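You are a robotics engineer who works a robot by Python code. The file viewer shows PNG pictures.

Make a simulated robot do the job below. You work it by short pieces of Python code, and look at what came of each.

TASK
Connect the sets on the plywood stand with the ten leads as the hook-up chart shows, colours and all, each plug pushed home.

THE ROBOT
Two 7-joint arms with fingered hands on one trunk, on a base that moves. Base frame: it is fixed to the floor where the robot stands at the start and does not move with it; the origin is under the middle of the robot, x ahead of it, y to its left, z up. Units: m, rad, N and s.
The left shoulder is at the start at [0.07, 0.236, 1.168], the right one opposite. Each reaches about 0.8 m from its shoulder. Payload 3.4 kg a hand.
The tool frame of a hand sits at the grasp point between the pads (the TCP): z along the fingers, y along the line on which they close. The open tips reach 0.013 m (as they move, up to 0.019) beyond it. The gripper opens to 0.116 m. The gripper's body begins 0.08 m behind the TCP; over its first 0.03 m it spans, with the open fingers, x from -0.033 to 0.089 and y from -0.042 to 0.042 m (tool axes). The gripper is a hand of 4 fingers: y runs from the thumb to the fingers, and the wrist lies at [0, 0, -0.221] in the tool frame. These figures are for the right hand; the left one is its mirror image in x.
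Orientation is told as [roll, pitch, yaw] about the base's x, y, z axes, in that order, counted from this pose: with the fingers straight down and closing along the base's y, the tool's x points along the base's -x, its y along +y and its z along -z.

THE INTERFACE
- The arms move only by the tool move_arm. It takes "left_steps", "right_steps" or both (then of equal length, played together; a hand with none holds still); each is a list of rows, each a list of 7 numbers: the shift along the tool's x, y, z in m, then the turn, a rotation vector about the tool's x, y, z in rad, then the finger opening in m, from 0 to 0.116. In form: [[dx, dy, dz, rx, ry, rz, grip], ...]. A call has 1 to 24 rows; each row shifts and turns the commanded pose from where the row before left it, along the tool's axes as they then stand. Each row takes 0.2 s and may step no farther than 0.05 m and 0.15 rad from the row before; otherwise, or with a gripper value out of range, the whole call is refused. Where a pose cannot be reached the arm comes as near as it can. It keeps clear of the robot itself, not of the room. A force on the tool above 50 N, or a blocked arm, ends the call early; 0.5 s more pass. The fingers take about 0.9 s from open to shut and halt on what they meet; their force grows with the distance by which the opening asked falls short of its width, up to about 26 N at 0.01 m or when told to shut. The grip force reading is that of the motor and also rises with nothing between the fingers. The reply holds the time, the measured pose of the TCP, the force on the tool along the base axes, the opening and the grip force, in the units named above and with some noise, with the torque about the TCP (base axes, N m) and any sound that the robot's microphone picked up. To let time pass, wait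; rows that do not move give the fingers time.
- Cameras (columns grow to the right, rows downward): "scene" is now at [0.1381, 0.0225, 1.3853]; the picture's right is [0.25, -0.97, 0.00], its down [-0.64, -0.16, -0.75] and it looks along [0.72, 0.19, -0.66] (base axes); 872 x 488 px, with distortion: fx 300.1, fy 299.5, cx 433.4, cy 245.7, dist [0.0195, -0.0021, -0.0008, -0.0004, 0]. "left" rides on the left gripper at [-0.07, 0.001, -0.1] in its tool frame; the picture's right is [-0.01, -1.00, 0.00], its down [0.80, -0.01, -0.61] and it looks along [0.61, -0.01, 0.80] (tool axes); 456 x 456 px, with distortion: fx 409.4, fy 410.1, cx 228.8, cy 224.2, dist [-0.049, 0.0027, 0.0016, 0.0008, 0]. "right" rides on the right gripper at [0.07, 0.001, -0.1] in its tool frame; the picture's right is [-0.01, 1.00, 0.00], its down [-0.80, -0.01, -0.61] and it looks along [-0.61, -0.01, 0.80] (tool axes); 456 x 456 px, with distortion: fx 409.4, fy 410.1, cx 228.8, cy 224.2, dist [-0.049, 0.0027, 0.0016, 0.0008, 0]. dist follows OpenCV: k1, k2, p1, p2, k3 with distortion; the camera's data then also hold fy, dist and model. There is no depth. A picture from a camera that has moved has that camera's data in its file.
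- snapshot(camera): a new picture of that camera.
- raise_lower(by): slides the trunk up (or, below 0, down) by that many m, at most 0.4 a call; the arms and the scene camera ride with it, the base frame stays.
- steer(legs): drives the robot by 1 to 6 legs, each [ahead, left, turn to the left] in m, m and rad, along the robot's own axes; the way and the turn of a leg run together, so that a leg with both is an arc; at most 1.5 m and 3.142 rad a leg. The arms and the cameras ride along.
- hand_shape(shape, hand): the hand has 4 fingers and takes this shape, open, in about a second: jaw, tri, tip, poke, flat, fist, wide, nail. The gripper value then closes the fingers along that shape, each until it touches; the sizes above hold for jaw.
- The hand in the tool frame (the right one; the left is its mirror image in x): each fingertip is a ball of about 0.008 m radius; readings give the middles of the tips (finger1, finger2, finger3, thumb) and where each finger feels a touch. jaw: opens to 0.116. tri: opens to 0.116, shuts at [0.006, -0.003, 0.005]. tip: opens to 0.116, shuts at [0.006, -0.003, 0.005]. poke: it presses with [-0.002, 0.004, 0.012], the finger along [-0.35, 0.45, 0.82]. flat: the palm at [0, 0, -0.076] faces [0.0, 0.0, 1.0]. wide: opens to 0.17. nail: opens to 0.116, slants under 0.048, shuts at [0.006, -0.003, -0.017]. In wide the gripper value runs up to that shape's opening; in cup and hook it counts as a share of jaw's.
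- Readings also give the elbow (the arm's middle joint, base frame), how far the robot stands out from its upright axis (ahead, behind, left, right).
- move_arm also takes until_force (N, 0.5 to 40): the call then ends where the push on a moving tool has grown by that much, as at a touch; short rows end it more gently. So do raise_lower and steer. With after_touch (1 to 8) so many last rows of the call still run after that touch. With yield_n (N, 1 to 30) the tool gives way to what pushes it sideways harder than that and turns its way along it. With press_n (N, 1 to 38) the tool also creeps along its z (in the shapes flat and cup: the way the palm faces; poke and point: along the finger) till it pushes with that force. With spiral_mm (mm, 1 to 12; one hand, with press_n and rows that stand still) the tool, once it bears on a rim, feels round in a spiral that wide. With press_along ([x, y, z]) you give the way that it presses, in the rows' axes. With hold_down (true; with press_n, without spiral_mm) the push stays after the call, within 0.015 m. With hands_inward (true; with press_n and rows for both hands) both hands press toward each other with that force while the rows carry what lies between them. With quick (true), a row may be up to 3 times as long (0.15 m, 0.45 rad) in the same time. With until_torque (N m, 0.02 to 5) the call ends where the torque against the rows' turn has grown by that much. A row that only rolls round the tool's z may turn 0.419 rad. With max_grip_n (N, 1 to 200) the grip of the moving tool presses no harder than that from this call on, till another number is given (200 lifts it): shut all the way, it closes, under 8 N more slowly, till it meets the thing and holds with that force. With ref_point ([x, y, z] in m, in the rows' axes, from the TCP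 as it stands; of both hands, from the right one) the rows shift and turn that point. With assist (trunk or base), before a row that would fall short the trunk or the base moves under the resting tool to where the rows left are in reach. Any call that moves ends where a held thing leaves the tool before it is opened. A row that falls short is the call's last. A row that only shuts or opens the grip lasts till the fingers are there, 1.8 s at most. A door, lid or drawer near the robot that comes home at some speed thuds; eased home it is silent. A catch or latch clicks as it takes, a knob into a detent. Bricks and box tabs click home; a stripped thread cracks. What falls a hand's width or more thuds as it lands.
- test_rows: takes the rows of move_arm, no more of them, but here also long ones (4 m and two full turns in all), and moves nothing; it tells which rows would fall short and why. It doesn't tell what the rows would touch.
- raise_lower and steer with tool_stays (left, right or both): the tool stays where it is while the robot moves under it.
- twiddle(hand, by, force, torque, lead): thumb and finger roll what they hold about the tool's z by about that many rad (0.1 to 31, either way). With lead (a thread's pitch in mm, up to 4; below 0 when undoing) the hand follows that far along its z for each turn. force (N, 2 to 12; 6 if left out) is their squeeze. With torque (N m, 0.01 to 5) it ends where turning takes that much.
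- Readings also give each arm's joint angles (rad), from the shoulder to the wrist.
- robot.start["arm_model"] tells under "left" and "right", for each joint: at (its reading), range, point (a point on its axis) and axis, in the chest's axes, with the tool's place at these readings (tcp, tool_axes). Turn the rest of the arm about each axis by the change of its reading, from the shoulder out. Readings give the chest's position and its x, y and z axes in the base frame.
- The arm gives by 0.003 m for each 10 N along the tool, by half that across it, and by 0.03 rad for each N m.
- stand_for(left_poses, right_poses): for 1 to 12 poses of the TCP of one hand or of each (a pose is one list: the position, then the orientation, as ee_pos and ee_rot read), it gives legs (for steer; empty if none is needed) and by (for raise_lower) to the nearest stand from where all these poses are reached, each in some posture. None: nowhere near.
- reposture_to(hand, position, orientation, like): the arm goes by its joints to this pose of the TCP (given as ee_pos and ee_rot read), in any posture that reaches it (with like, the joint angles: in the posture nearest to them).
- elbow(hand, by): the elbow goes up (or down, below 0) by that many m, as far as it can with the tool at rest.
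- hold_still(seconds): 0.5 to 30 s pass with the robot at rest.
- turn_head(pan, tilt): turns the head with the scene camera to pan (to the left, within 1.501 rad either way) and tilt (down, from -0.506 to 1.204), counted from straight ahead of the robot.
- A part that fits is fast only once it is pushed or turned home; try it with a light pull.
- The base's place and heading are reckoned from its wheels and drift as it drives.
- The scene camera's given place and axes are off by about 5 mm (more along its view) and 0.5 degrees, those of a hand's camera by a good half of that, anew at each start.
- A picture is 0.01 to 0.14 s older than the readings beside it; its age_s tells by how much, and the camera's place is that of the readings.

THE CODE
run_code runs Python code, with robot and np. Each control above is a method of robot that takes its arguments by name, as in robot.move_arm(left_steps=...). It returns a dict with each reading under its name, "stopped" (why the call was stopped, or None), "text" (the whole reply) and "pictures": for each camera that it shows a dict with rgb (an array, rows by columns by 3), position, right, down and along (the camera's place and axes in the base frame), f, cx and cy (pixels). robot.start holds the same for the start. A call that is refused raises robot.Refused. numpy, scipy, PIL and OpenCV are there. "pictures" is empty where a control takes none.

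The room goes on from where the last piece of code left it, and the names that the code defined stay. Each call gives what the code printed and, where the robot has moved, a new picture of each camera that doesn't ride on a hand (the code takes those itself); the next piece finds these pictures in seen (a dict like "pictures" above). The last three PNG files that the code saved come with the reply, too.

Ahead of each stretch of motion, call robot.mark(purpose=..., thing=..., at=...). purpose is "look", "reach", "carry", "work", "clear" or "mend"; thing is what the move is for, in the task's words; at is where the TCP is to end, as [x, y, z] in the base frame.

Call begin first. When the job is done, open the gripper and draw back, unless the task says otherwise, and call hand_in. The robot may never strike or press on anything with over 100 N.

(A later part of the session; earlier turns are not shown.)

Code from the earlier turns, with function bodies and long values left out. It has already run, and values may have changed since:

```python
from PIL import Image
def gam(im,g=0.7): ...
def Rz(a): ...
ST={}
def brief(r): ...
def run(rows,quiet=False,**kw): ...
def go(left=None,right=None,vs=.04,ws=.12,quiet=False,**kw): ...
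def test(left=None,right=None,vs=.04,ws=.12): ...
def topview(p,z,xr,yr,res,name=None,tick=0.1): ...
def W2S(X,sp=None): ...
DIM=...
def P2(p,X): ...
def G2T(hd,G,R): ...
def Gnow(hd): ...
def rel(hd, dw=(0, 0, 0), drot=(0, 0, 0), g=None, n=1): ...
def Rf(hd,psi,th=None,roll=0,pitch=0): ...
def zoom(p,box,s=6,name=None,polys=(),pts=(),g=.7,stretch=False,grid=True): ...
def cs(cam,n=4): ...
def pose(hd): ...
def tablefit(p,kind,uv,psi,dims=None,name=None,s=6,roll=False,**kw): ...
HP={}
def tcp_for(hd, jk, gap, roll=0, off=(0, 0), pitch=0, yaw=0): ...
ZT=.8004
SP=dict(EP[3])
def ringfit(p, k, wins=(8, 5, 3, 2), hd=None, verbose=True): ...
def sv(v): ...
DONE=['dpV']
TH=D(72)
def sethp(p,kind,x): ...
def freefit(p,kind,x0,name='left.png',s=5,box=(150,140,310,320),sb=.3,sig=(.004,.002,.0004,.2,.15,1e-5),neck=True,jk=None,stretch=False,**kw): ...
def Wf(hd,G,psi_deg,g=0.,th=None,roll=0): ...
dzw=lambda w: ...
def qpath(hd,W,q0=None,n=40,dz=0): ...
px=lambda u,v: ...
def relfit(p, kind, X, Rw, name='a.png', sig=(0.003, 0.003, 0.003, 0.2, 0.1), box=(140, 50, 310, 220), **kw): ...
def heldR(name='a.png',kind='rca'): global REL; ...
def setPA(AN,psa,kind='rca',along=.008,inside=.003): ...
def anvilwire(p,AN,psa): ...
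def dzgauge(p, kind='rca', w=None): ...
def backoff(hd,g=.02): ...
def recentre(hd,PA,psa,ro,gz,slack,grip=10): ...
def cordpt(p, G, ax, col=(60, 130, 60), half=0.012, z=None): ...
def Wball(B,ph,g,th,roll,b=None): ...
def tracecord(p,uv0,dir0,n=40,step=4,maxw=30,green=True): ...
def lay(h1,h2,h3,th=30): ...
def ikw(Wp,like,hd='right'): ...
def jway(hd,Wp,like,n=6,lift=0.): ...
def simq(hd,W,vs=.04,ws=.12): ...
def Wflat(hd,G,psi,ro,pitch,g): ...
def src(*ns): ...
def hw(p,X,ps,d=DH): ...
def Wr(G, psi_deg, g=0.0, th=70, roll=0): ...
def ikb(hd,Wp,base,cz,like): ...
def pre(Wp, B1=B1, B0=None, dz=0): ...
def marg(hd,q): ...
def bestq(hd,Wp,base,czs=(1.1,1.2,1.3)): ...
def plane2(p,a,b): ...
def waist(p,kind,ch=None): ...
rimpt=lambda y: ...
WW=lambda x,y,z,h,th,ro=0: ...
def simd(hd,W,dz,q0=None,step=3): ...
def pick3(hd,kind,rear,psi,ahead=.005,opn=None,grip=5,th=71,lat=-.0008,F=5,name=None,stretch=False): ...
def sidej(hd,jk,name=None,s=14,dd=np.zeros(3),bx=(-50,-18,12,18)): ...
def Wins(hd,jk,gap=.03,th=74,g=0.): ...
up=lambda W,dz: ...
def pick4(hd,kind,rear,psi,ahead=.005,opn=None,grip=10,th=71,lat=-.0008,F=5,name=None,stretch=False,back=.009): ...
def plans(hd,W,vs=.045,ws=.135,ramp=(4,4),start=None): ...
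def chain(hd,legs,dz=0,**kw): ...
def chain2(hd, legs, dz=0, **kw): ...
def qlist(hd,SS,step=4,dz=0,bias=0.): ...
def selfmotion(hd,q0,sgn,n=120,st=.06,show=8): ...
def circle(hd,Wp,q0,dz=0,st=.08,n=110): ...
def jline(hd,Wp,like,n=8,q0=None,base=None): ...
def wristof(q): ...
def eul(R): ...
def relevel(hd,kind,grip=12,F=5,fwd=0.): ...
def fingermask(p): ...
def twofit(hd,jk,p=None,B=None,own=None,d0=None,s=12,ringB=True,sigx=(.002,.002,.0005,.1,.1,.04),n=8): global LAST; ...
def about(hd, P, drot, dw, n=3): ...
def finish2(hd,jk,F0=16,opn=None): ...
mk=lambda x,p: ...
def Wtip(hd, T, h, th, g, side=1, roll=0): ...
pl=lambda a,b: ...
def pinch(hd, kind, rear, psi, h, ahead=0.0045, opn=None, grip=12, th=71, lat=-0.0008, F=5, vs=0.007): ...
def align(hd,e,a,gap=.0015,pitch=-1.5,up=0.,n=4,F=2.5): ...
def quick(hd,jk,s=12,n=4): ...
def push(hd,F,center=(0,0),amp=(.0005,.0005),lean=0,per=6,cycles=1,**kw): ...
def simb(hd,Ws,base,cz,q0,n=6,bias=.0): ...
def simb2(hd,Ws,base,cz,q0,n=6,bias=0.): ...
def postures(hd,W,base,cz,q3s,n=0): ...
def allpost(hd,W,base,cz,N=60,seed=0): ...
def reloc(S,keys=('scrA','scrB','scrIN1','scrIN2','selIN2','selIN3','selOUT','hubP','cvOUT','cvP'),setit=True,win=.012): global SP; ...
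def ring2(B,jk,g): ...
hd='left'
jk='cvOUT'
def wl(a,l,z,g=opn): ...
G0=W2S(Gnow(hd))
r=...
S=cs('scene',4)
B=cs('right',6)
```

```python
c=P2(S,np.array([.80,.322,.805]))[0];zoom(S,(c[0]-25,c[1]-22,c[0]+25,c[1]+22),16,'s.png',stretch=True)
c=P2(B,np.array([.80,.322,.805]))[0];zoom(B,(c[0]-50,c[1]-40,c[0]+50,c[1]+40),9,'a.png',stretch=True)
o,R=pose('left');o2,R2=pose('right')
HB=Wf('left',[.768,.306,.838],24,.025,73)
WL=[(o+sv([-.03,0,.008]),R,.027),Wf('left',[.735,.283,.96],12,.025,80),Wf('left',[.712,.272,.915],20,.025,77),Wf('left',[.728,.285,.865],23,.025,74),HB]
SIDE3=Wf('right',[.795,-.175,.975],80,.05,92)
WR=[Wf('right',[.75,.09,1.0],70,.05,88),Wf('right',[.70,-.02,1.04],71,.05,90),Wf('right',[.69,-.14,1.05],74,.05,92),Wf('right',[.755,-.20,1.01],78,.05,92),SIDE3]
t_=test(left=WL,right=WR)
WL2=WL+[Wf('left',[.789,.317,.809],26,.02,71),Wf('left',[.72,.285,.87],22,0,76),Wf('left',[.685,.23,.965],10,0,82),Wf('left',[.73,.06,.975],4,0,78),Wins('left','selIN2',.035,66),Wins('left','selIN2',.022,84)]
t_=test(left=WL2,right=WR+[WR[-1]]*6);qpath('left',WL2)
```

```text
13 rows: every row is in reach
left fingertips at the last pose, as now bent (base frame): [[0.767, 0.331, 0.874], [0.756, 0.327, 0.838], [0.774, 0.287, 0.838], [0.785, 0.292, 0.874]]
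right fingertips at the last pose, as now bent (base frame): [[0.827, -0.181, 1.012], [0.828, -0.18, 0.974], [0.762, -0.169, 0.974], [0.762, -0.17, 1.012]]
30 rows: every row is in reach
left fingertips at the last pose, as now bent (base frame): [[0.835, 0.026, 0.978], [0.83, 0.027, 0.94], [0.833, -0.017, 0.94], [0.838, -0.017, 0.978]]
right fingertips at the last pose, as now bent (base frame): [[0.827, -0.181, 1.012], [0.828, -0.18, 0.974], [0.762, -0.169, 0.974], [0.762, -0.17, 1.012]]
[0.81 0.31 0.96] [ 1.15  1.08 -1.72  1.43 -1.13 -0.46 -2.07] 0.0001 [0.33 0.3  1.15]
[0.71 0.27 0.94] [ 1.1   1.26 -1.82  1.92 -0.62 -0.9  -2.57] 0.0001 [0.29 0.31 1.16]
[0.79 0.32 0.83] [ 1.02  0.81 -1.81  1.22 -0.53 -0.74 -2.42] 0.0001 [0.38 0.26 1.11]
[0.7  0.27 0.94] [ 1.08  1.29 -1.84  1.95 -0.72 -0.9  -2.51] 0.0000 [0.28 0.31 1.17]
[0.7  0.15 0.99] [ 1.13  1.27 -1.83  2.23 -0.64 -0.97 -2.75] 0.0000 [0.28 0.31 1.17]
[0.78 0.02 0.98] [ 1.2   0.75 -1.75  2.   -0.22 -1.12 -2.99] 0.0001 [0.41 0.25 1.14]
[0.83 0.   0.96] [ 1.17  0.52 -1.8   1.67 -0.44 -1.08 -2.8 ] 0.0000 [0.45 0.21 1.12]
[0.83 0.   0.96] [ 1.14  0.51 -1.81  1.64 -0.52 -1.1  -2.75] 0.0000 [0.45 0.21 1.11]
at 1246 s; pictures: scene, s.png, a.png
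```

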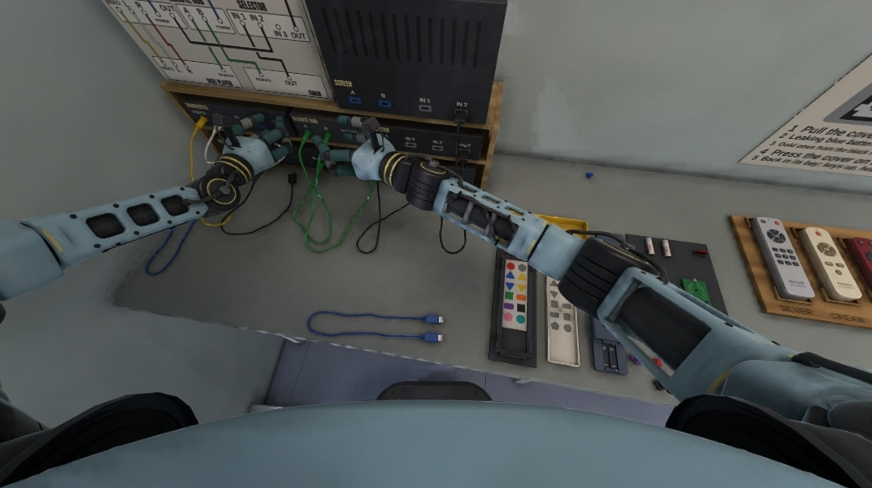

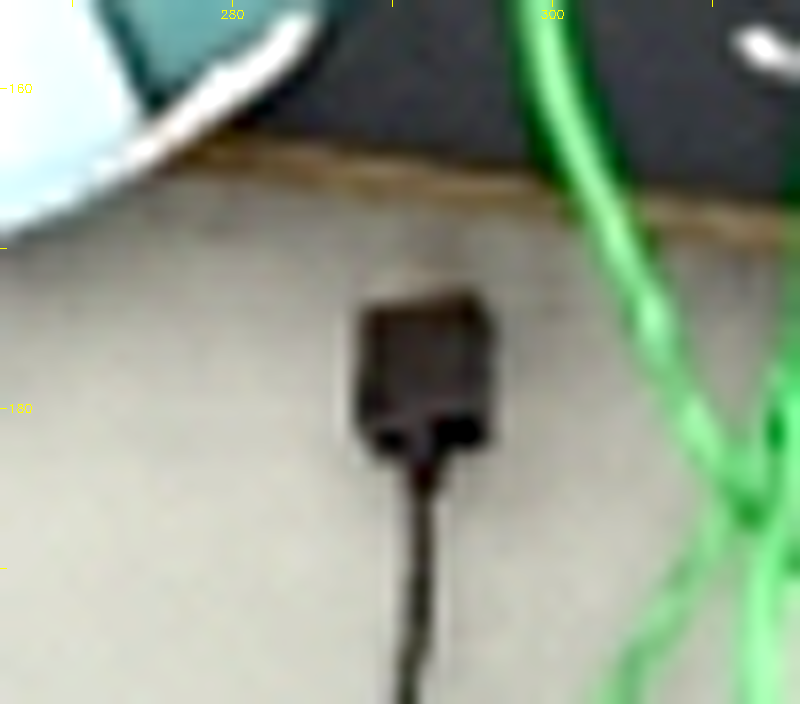

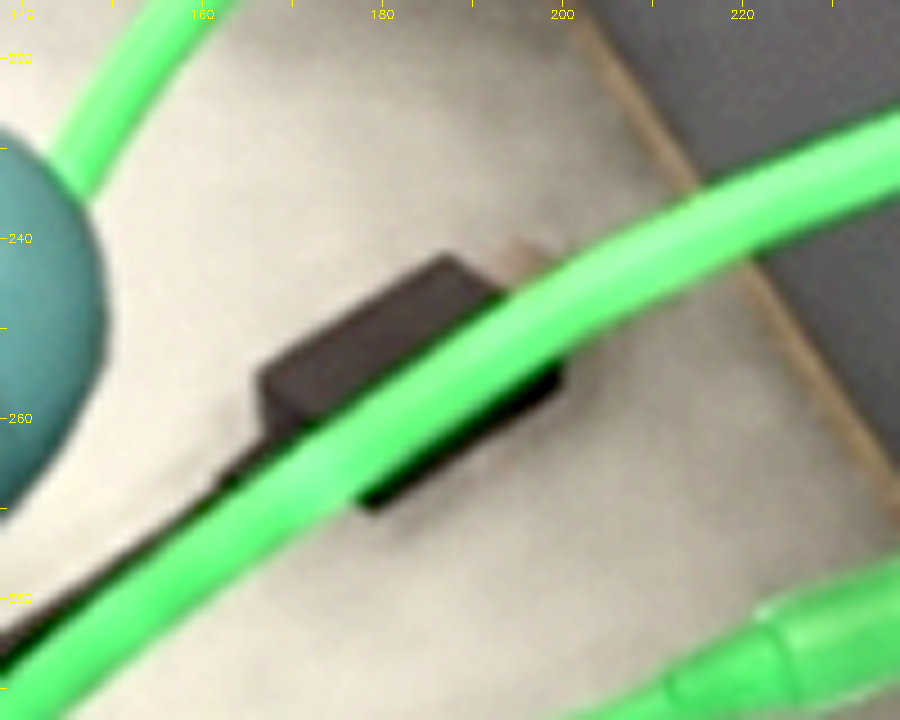

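```python
THING='third black lead, second plug';jk='selIN2'
robot.mark(purpose='reach',thing=THING,at=HB[0].tolist())
r=go(left=WL,right=WR,vs=.035)
p=cs('left',4);Image.fromarray(gam(p['rgb'].astype(float),.7)).resize((912,912)).save('left.png')
B=cs('right',4);Image.fromarray(gam(B['rgb'].astype(float),.7)).resize((912,912)).save('right.png')
X,psi=tablefit(p,'hdmi',P2(p,np.array([.783,.314,ZT+.0052]))[0],np.radians(28),name='a.png',usepin=True)
```

```text
t=1249.8 stopped=None
 l p=[0.766, 0.3089, 0.855] e=[-0.005, -1.273, 0.422] F=[-0.4, 0.3, 0.1] gap=0.0255 gf=0.0 elb=[0.3497, 0.284, 1.1239] q=[1.04, 0.96, -1.82, 1.46, -0.57, -0.81, -2.45]
 r p=[0.7902, -0.1801, 0.9933] e=[-3.013, 1.535, 1.524] F=[1.6, -0.1, 0.0] gap=0.0493 gf=0.0 elb=[0.5269, -0.586, 1.0674] q=[0.52, 0.92, -0.9, 1.59, -0.22, 0.68, 2.73]
  >> left joints allow a turn about the tool's z of: [0.873, -6.283] | right joints allow a turn about the tool's z of: [0.873, -6.283]
edges 96 med 0.20 outl 0.05 bias -0.25; hdmi rear [0.7848 0.3122 0.8056] psi 25.4
at 1250 s; pictures: scene, left.png, right.png, a.png
```

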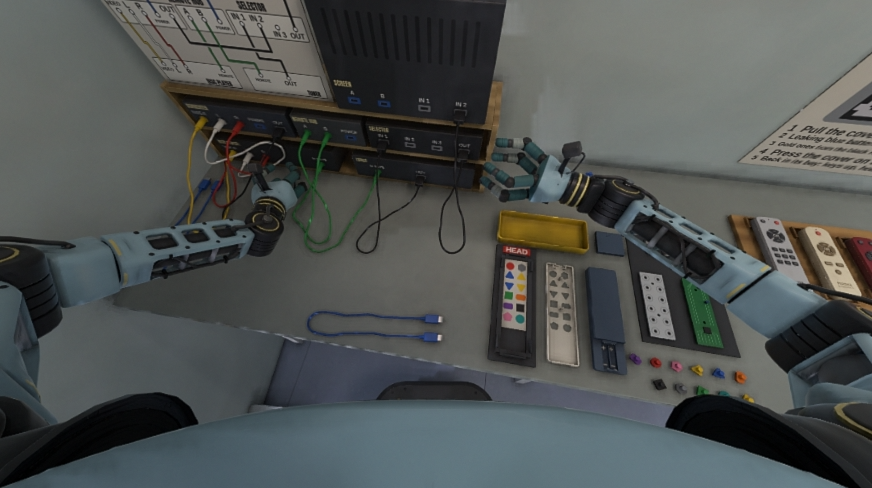

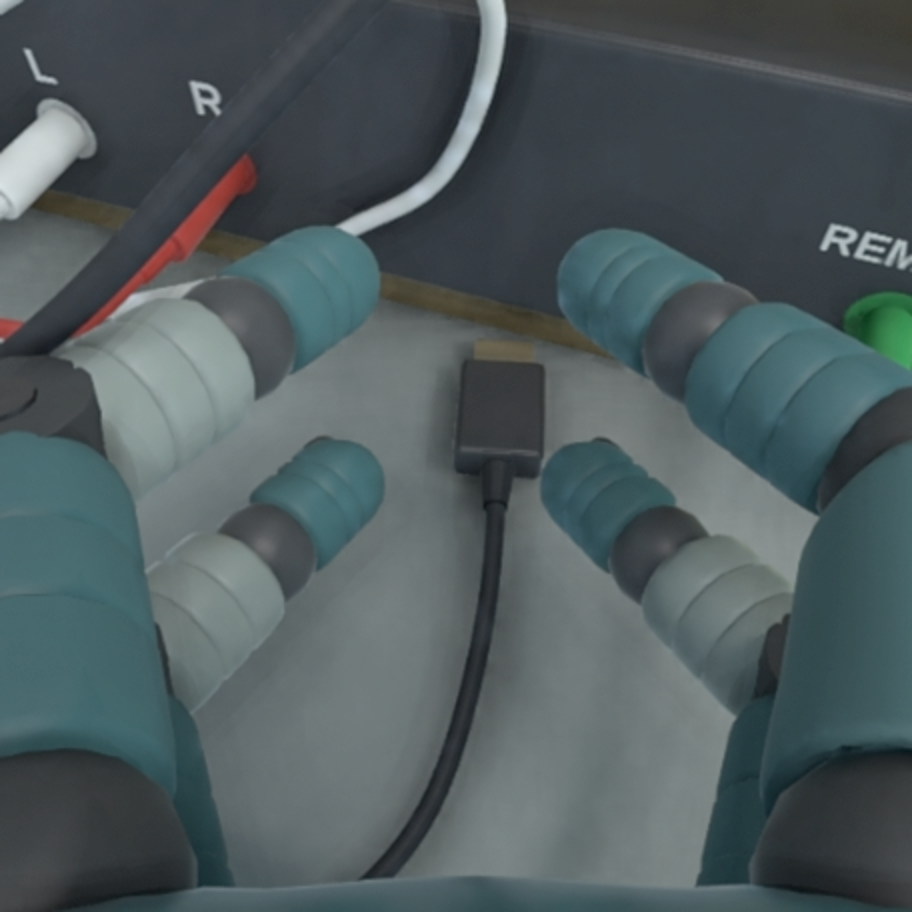

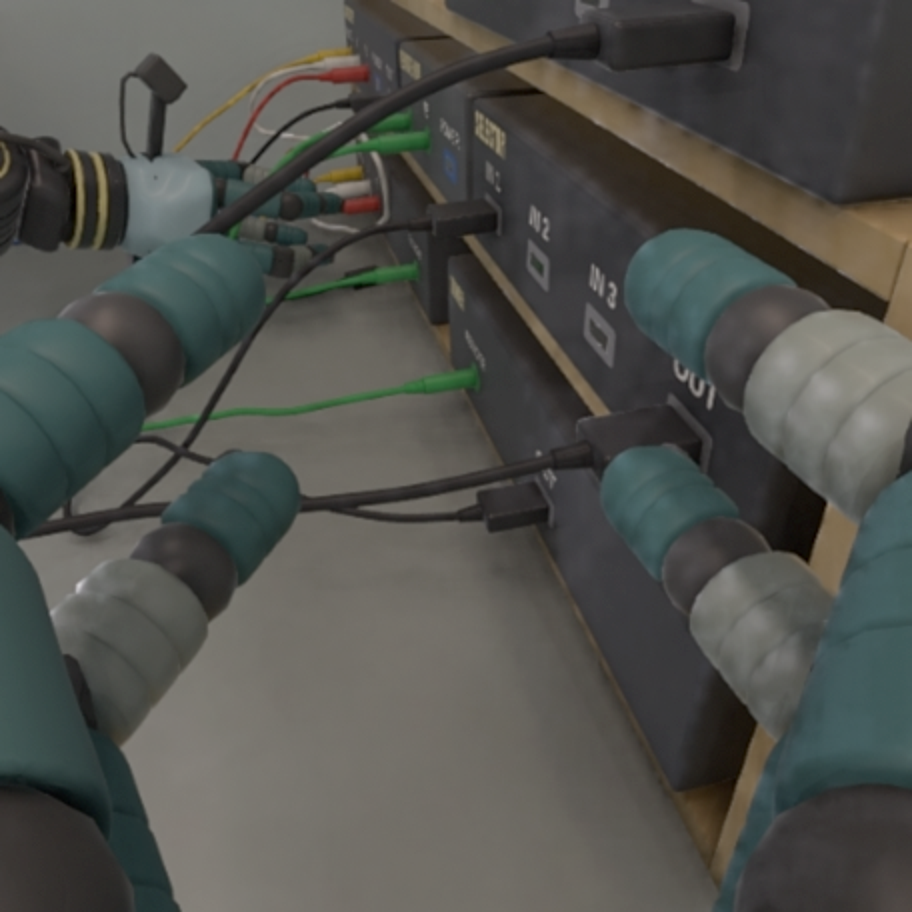

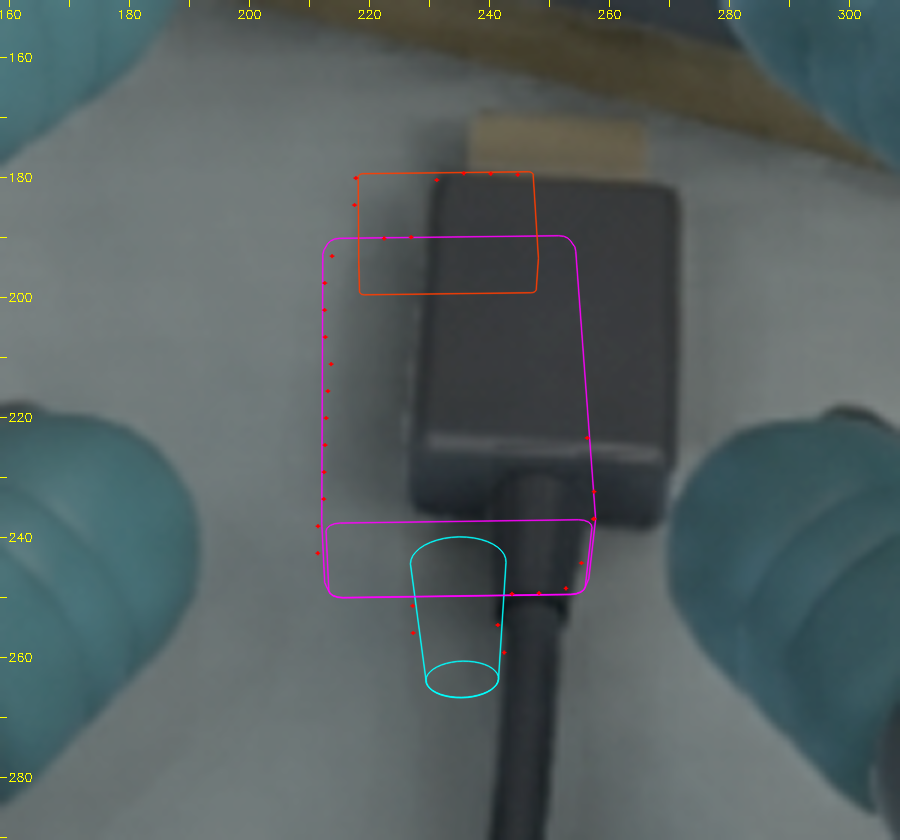

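```python
X,psi=tablefit(p,'hdmi',(248.5,231),np.radians(20),name='a.png',usepin=True);print(W2S(X))
```

```text
edges 158 med 0.20 outl 0.07 bias -0.06; hdmi rear [0.7929 0.3092 0.8056] psi 20.3
[-0.0399  0.0697  0.8056]
at 1250 s; pictures: a.png
```

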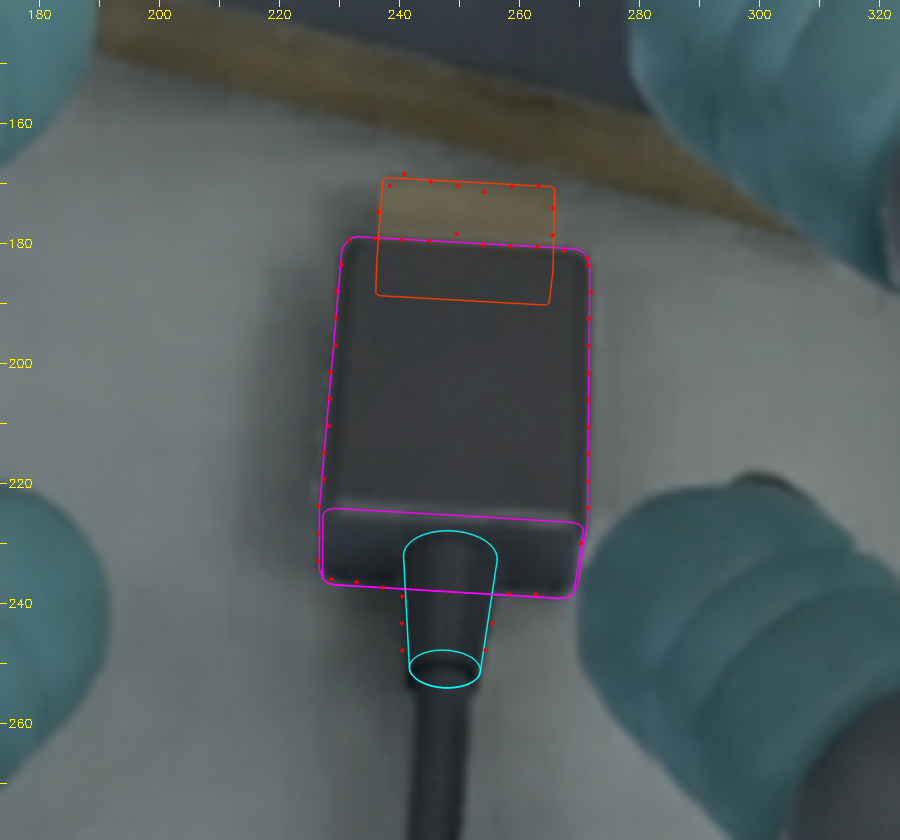

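```python
p=pick3('left','hdmi',X,psi,ahead=.0045,opn=.024,grip=12,lat=-.0004)
```

```text
off [ 0.7 -0.9  0. ] G [0.7969 0.3117 0.8067] [-1.6, 0.6, 5.1] [None, [0.019, 0.0093, 0.0057], [0.0174, -0.009, 0.007], None] [[-0.0191, 0.0055, 0.003], [0.019, 0.0117, 0.0028], [0.0185, -0.0104, 0.0027], [-0.0196, -0.005, 0.0028]] 1258.4
edges 67 med 0.32 outl 0.12 bias 0.00; left hdmi ahead,left,dz mm [ 1.18 -0.74 -2.29] ypr [-3.4 -1.   0. ]
at 1258 s; pictures: scene, left.png
```

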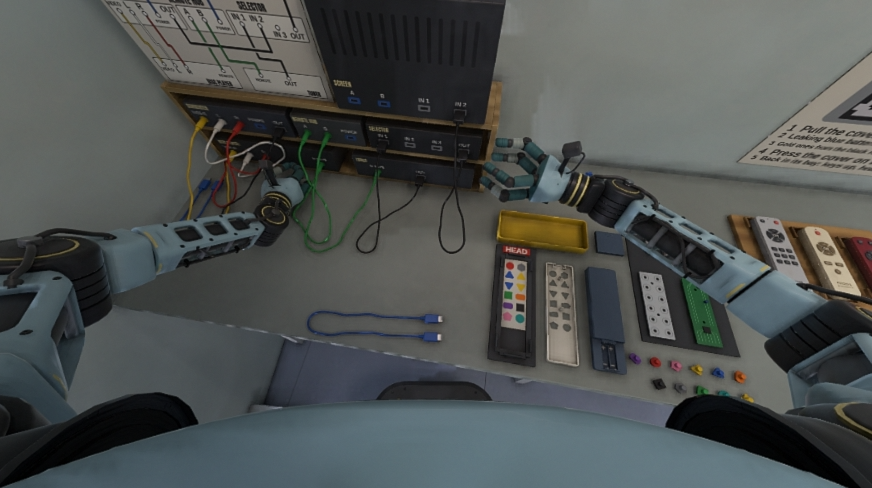

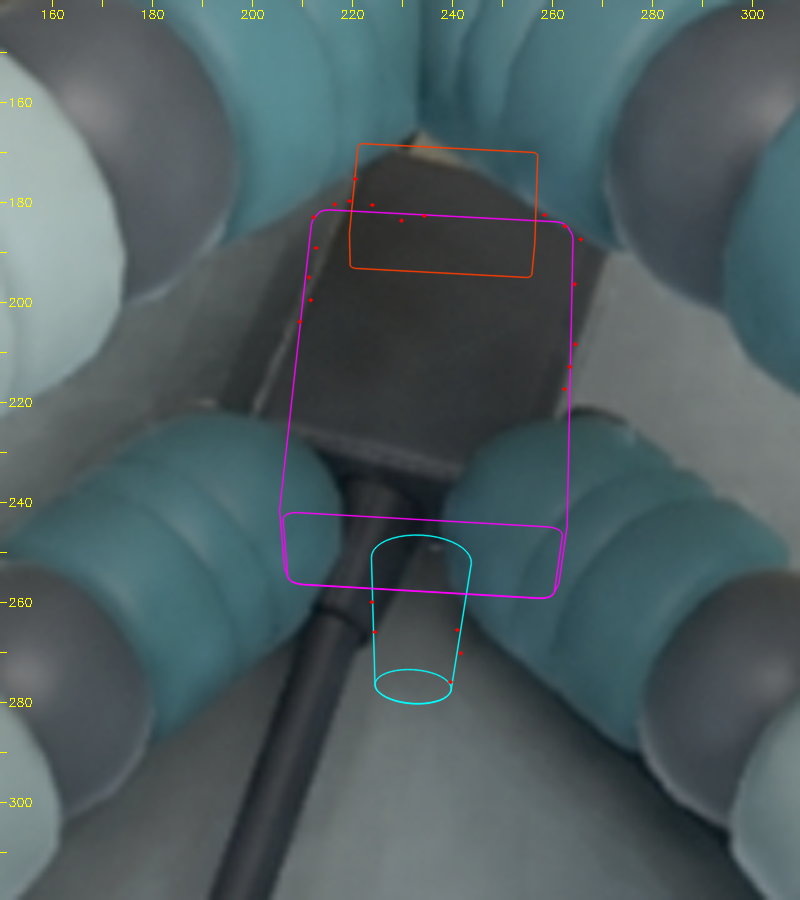

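```python
robot.mark(purpose='mend',thing=THING,at=(pose(hd)[0]+[0,0,.004]).tolist())
r=run({hd:rel(hd,[0,0,.0045],g=.028)+[[0,0,0,0,0,0,.028]]},quiet=True);print(r[hd+'_wrist_force'],Gnow(hd))
p=cs('left',4);Image.fromarray(gam(p['rgb'].astype(float),.7)).resize((912,912)).save('left.png')
B=cs('right',6);c=P2(B,np.array([.80,.31,.82]))[0];zoom(B,(c[0]-80,c[1]-50,c[0]+40,c[1]+30),8,'right.png',stretch=True)
```

```text
[-0.4, 0.0, 0.4] [0.797  0.3099 0.81  ]
at 1259 s; pictures: scene, left.png, right.png
```

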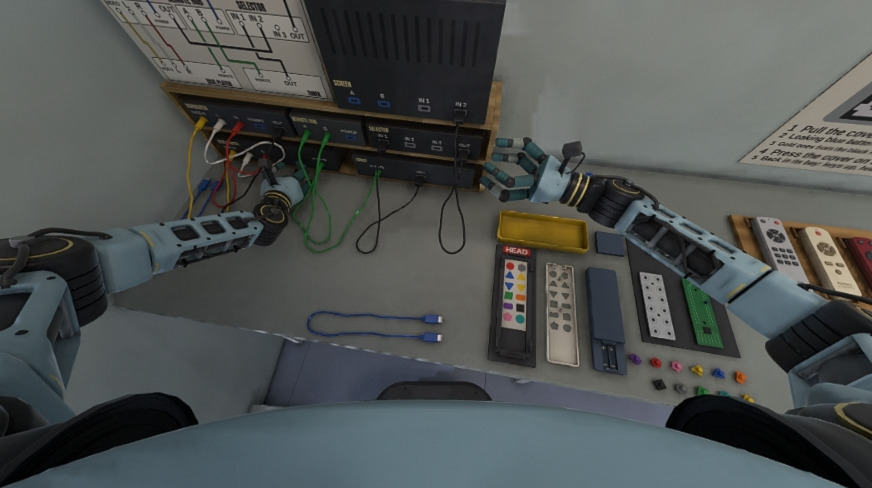

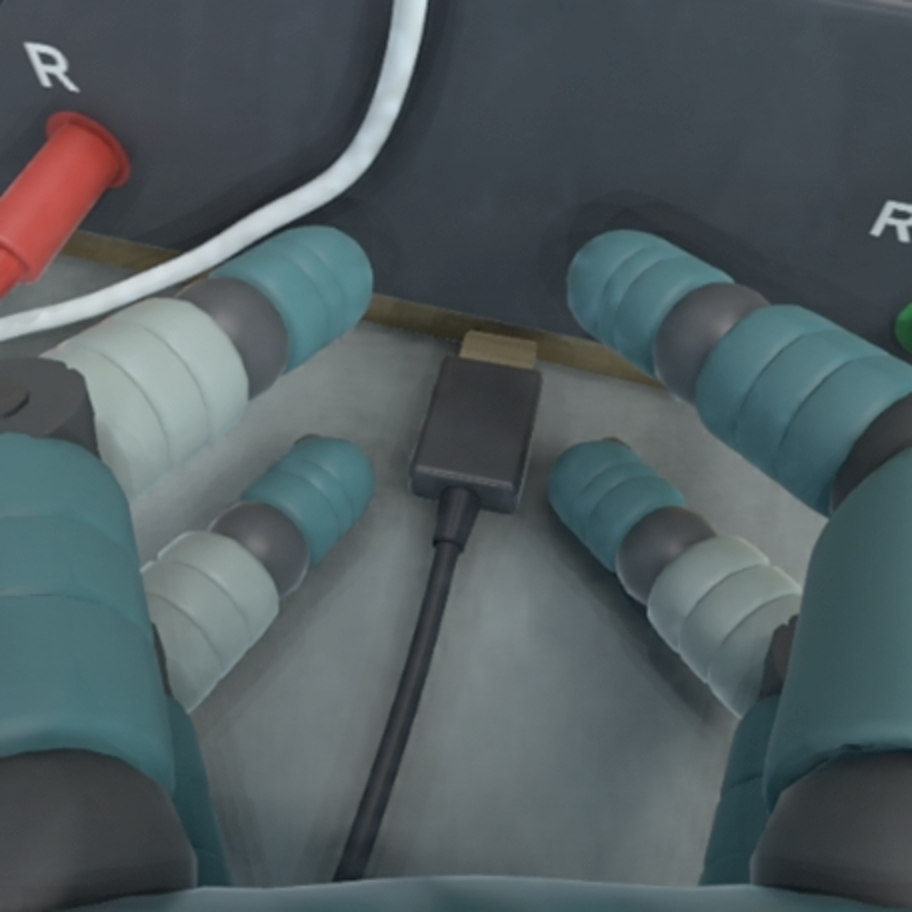

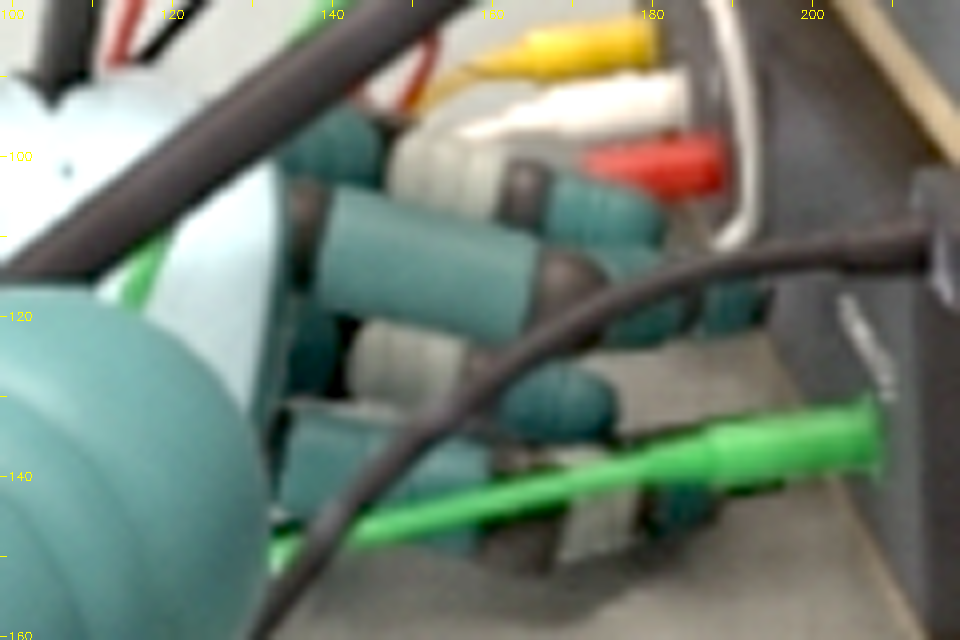

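```python
X,psi=tablefit(p,'hdmi',(231,246),np.radians(9),name='a.png',usepin=True);print(W2S(X),np.round(Rz(-psi)@(Gnow(hd)-X)*1e3,1))
```

```text
edges 213 med 0.36 outl 0.09 bias -0.12; hdmi rear [0.7988 0.311  0.8056] psi 8.3
[-0.0339  0.071   0.8056] [-2.  -0.8  4.4]
at 1259 s; pictures: a.png
```

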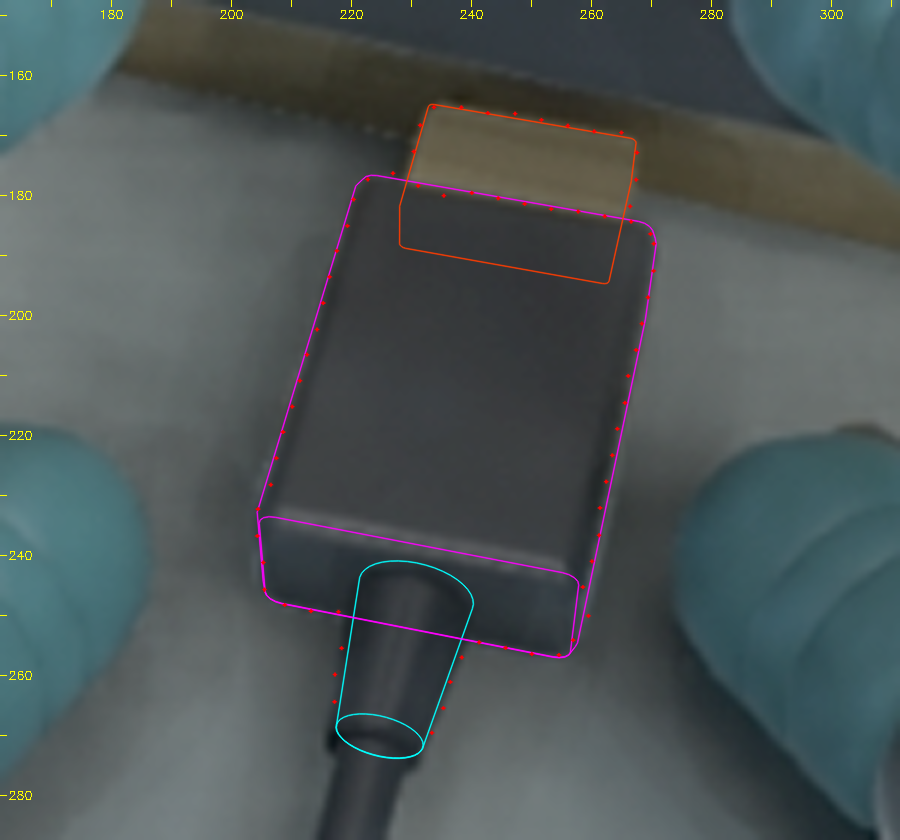

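```python
h=np.radians(11);Rp=Rf(hd,h,np.radians(71.5));G=X+Rz(psi)@[.0052,-.0004,0];G[2]=ZT+.0092
robot.mark(purpose='reach',thing=THING,at=G2T(hd,G,Rp).tolist())
r=go(left=[(G2T(hd,G,Rp),Rp,.024)],vs=.007,ws=.05,until_force=5,quiet=True);print(r[hd+'_wrist_force'])
p=cs('left',4);X,psi=tablefit(p,'hdmi',P2(p,X)[0],psi,name='a.png',usepin=True);print(W2S(X),np.round(Rz(-psi)@(Gnow(hd)-X)*1e3,1))
```

```text
[0.6, 0.0, -0.1]
edges 220 med 0.30 outl 0.10 bias 0.08; hdmi rear [0.8    0.3108 0.8056] psi 8.0
[-0.0327  0.0707  0.8056] [ 6.1 -0.   3.6]
at 1262 s; pictures: scene, a.png
```

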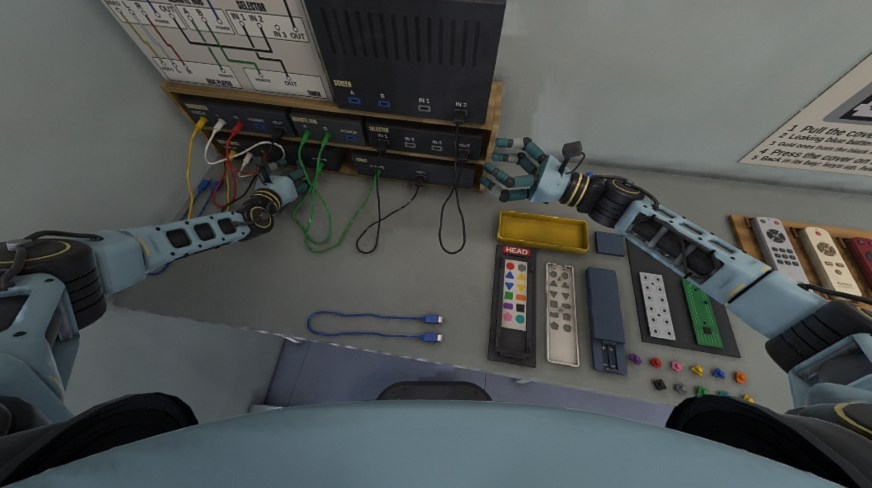

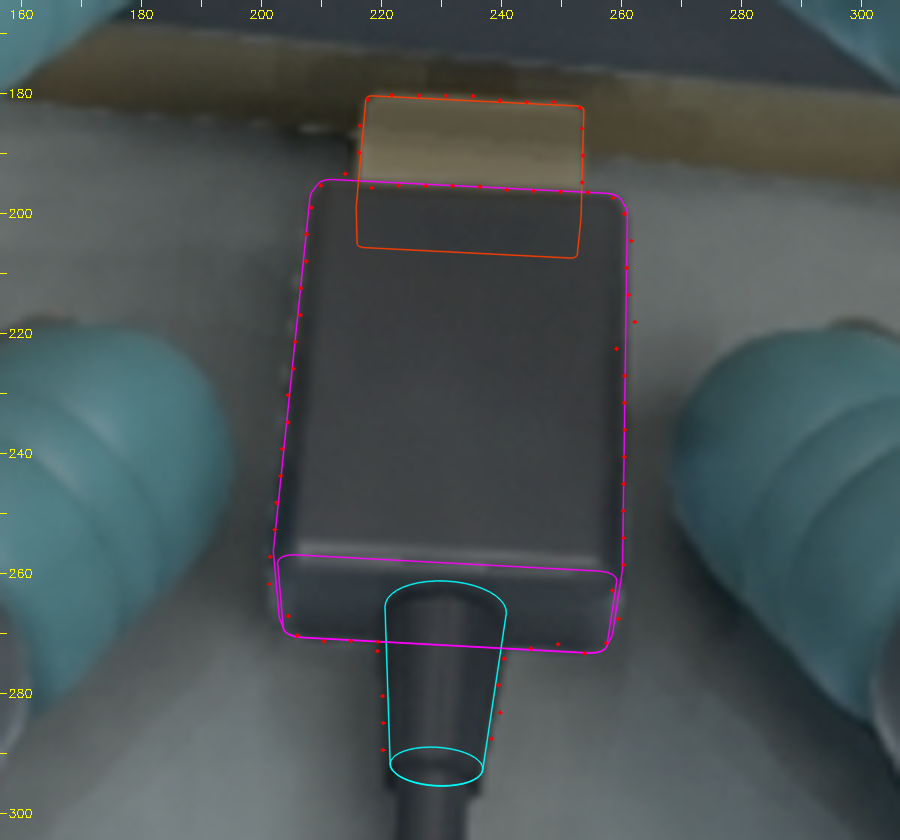

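```python
def shut(hd,kind,X,psi,h,opn=.024,grip=12,F=5,ahead=None,th=71):
    d=DIM[kind];dn=(pose(hd)[1].T@[0,0,-1.]).tolist();cur=Rz(-psi)@(Gnow(hd)-X)
    e=np.zeros(3) if ahead is None else Rz(psi)@[ahead-cur[0],-.0004-cur[1],0]
    r=run({hd:rel(hd,e,g=opn)+[[0,0,0,0,0,0,opn]]+[[0,0,0,0,0,0,0.]]*2},press_n=F,press_along=dn,max_grip_n=grip,quiet=True)
    p=cs(hd,3);print('G',Gnow(hd),r[hd+'_wrist_force'],r.get(hd+'_touch'),r[hd+'_fingertips'],r['t'])
    x=freefit(p,kind,[cur[0] if ahead is None else ahead,0,d['H']-.0075,psi-h,np.radians(th)-TH,0],sig=(.004,.002,.0003,.1,.01),name=hd+'.png',usepin=True,neck=False);sethp(p,kind,x);return p
p=shut(hd,'hdmi',X,psi,h,ahead=.0052,th=71.5)
```

```text
G [0.8046 0.3116 0.8069] [1.1, 0.9, 5.6] [None, [0.02, 0.014, 0.0072], [0.019, -0.0082, 0.0032], None] [[-0.0189, 0.0069, 0.0035], [0.0195, 0.017, 0.0044], [0.0185, -0.0148, 0.0037], [-0.0191, -0.0038, 0.0044]] 1263.9
edges 160 med 0.34 outl 0.11 bias 0.30; left hdmi ahead,left,dz mm [ 5.78  1.73 -2.32] ypr [-3.9 -0.8 -0. ]
at 1264 s; pictures: scene, left.png
```

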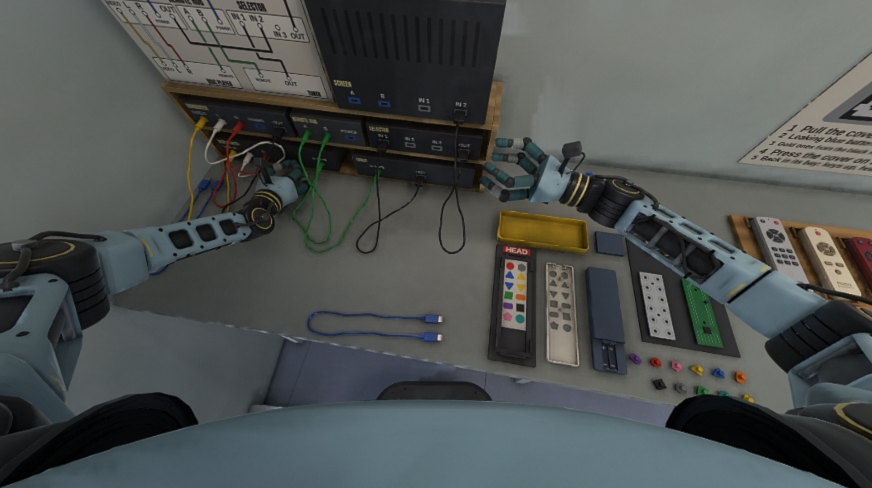

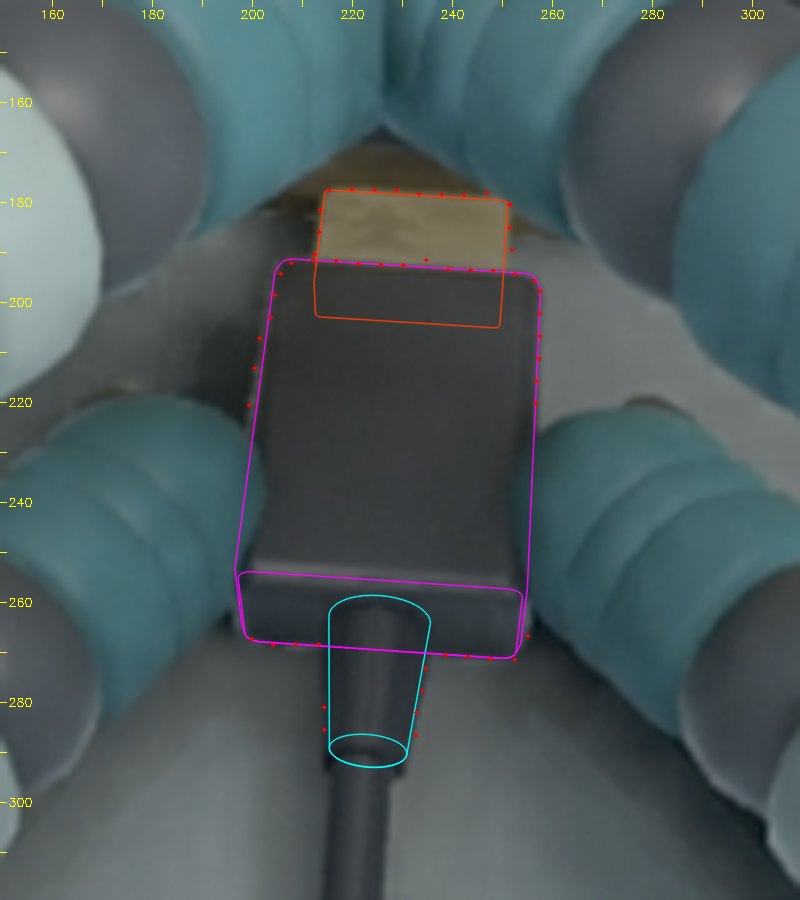

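```python
Pt=tcp_for(hd,jk,.006,off=(0,.009),pitch=np.radians(1.5))
WL=[WW(.79,.308,.822,11,72),WW(.735,.293,.86,13,76),WW(.695,.255,.935,10,82),WW(.705,.16,.968,6,82),WW(.745,.06,.962,5,78)]
t_=test(left=WL+[(Pt[0],Pt[1],0.)])
if 'every row' in t_['text']:
    robot.mark(purpose='carry',thing='third black lead, second plug to selector IN 2',at=Pt[0].tolist())
    rows,_=plans(hd,WL,vs=.03,ws=.1,ramp=(4,4));r=run({hd:rows},max_grip_n=24)
    p=cs(hd,3);x=freefit(p,'hdmi',HP[hd]['f'],name='left.png',usepin=True,stretch=True)
    B=cs('right',3);Image.fromarray(gam(B['rgb'].astype(float),.7)).resize((912,912)).save('right.png')
    S=cs('scene',3);zoom(S,(150,90,480,280),4,'s.png')
```

```text
14 rows: every row is in reach
left fingertips at the last pose, as now bent (base frame): [[0.832, 0.011, 0.983], [0.818, 0.019, 0.947], [0.822, -0.011, 0.948], [0.833, 0.001, 0.983]]
t=1268.4 stopped=None
 l p=[0.7426, 0.0609, 0.9802] e=[-0.009, -1.363, 0.096] F=[0.6, 0.1, -0.2] gap=0.0030 gf=24.5 elb=[0.3665, 0.2794, 1.1293] q=[1.09, 0.93, -1.74, 2.13, -0.47, -1.12, -2.91]
 r p=[0.791, -0.1812, 0.9932] e=[-3.007, 1.536, 1.53] F=[0.6, -0.6, 0.3] gap=0.0493 gf=0.0 elb=[0.5269, -0.586, 1.0674] q=[0.52, 0.92, -0.9, 1.59, -0.22, 0.67, 2.73]
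  >> left_touch: [-, [0.0191, 0.0119, 0.0037], [0.0183, -0.0088, 0.0037], -] | left joints allow a turn about the tool's z of: [0.524, -6.283]
neck 0.5 -0.203; edges 154 med 0.30 outl 0.07 bias 0.07; left hdmi ahead,left,dz mm [ 6.08  1.29 -2.37] ypr [-2.6 -5.8 -0. ]
at 1269 s; pictures: scene, left.png, right.png, s.png
```

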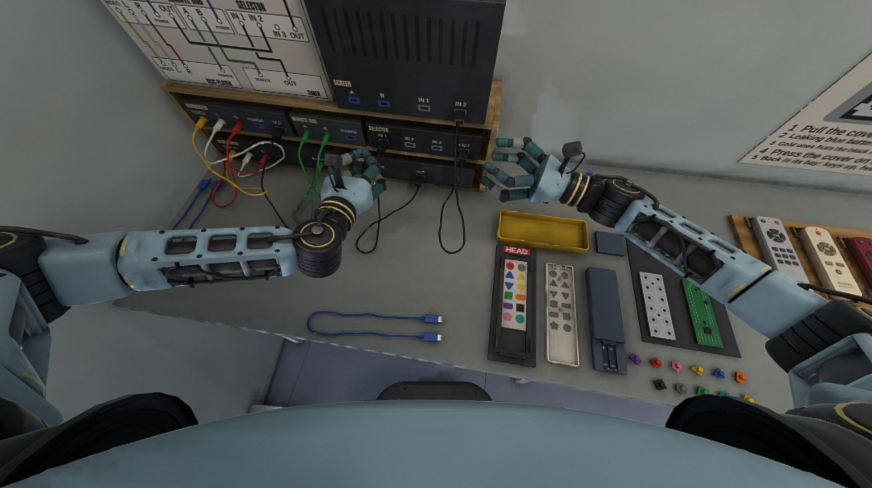

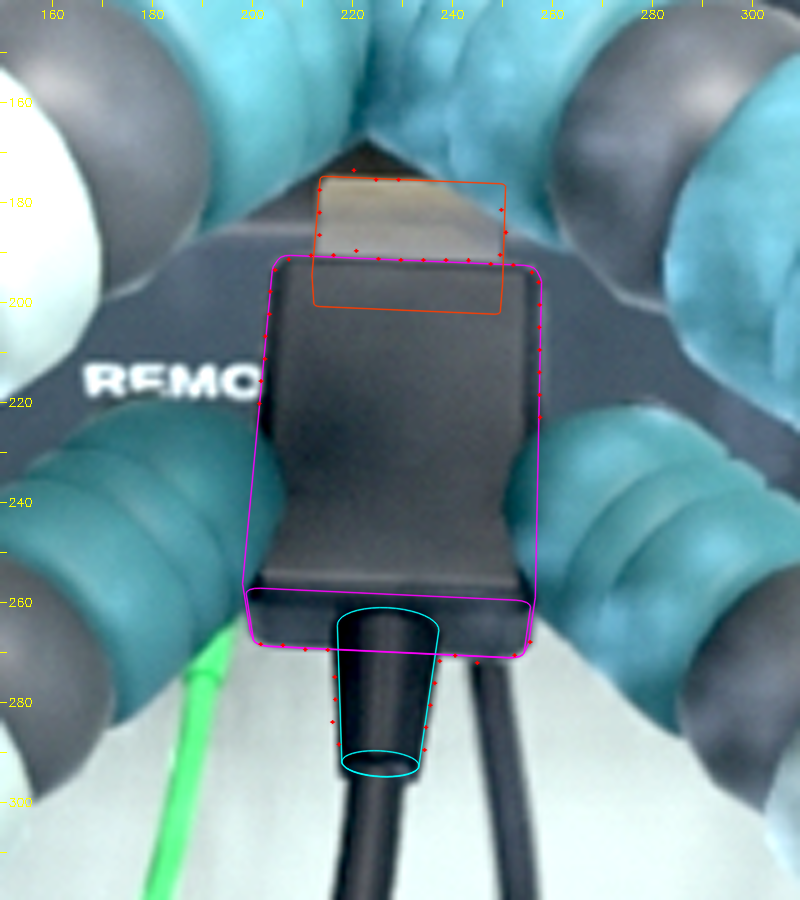

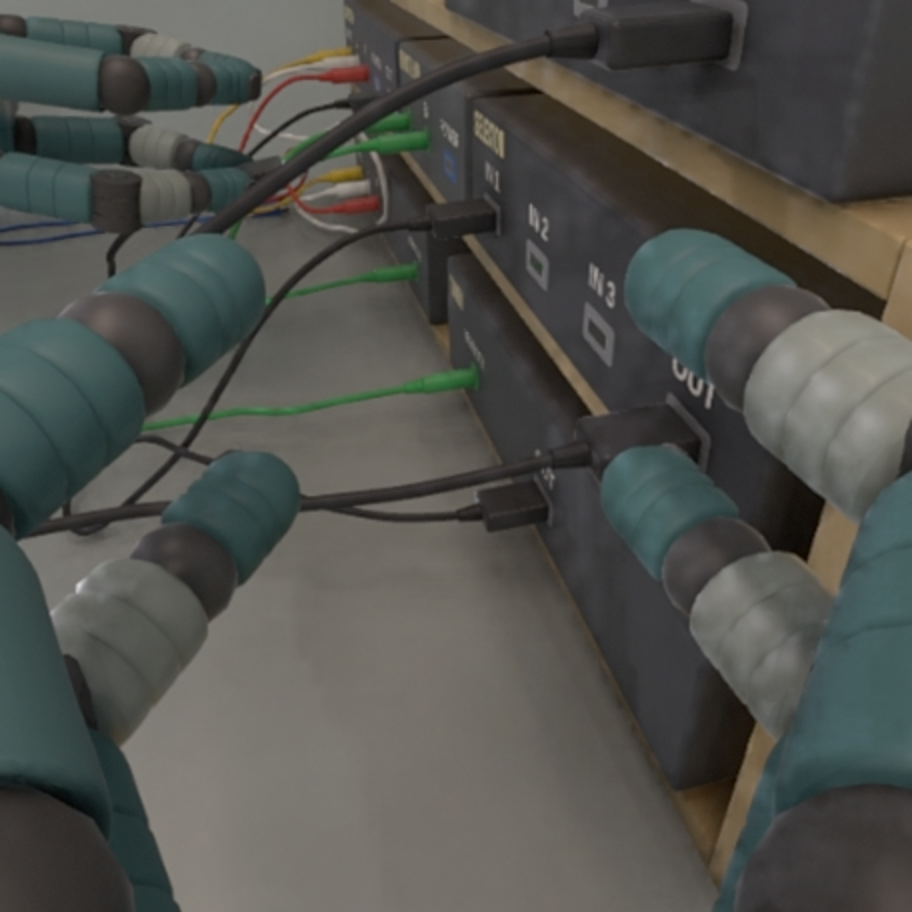

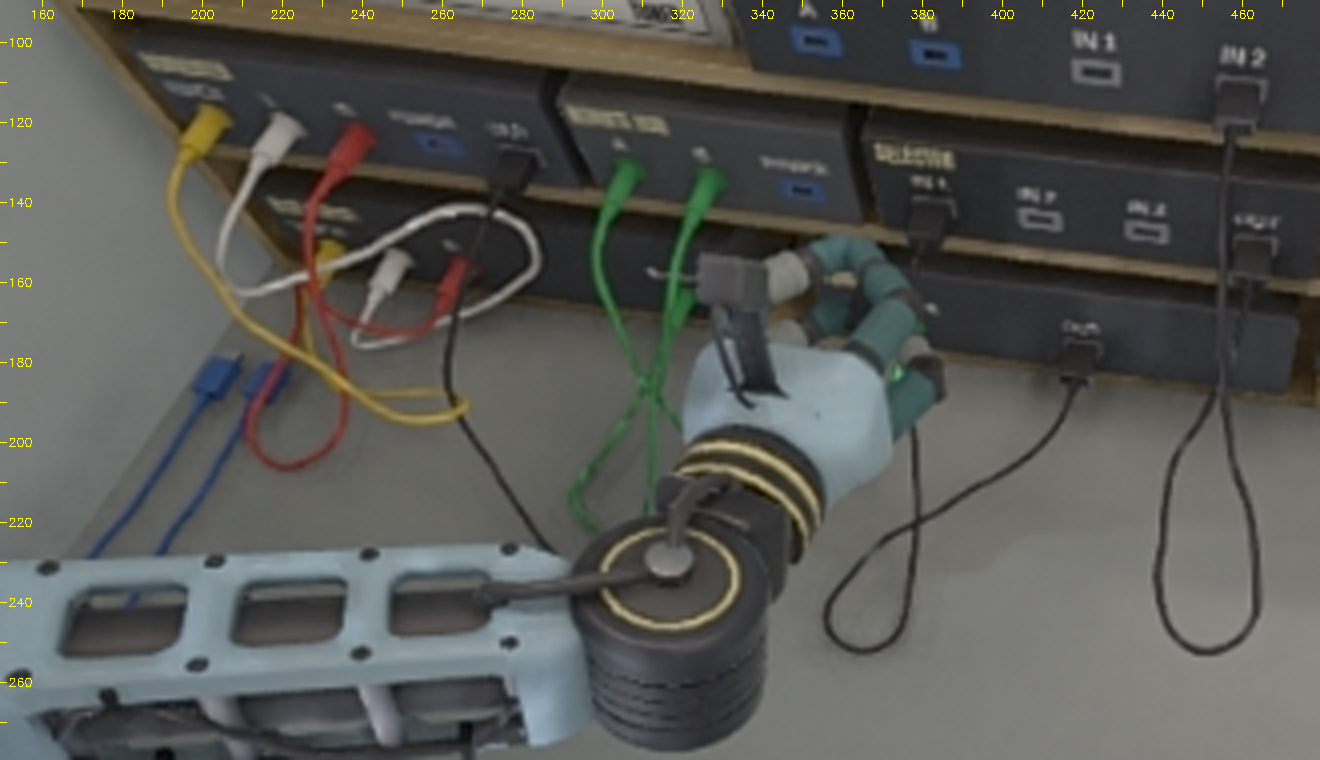

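```python
sethp(p,'hdmi',x)
Pt=tcp_for(hd,jk,.005,off=(0,.007),pitch=np.radians(-2.5))
WL=[WW(.79,.012,.952,7,73),(Pt[0],Pt[1],0.)]
rows,_=plans(hd,WL,vs=.025,ws=.1,ramp=(2,4));r=run({hd:rows})
p=cs(hd,3);x=freefit(p,'hdmi',HP[hd]['f'],name=None,usepin=True);sethp(p,'hdmi',x)
B=cs('right',8);rb=ring2(B,jk,ringfit(B,jk,wins=(5,3,2),verbose=False))
e,a,dl=twofit(hd,jk,p,B,own=(-.7,np.nan),d0=(0,0,0),ringB=rb,sigx=(.002,.002,.0005,.1,.1,.005))
```

```text
t=1271.0 stopped=None
 l p=[0.8235, 0.0015, 0.965] e=[0.005, -1.201, 0.113] F=[0.0, -0.2, -0.7] gap=0.0030 gf=23.7 elb=[0.4712, 0.2103, 1.1811] q=[1.47, 0.5, -2.0, 1.8, 0.0, -1.13, -2.81]
 r p=[0.7902, -0.1812, 0.9929] e=[-3.0, 1.535, 1.538] F=[0.3, 0.8, 0.5] gap=0.0493 gf=0.0 elb=[0.5239, -0.5879, 1.071] q=[0.52, 0.92, -0.9, 1.59, -0.22, 0.67, 2.73]
  >> left_touch: [-, [0.0192, 0.0111, 0.0038], [0.0195, -0.0089, 0.0037], -] | left joints allow a turn about the tool's z of: [0.698, -5.236]
neck 0.875 -0.205; edges 147 med 0.28 outl 0.10 bias 0.04; left hdmi ahead,left,dz mm [ 6.19  1.32 -2.48] ypr [-2.8 -7.6 -0. ]
edges 169 med 0.33 outl 0.09 bias -0.09; nB 39 ringB [-3.9587 -1.9606] ring own [-0.7  nan] 
 in hand [ 6.34  1.29 -2.64] [ -2.9 -10.   -0. ] delta [ 0.68 -0.26 -0.81] 
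 TIP-JACK (in,left,up) [-7.   -0.87  9.22] ypr [-0.7 -6.8  0. ]
at 1271 s; pictures: scene, right.png, left.png
```

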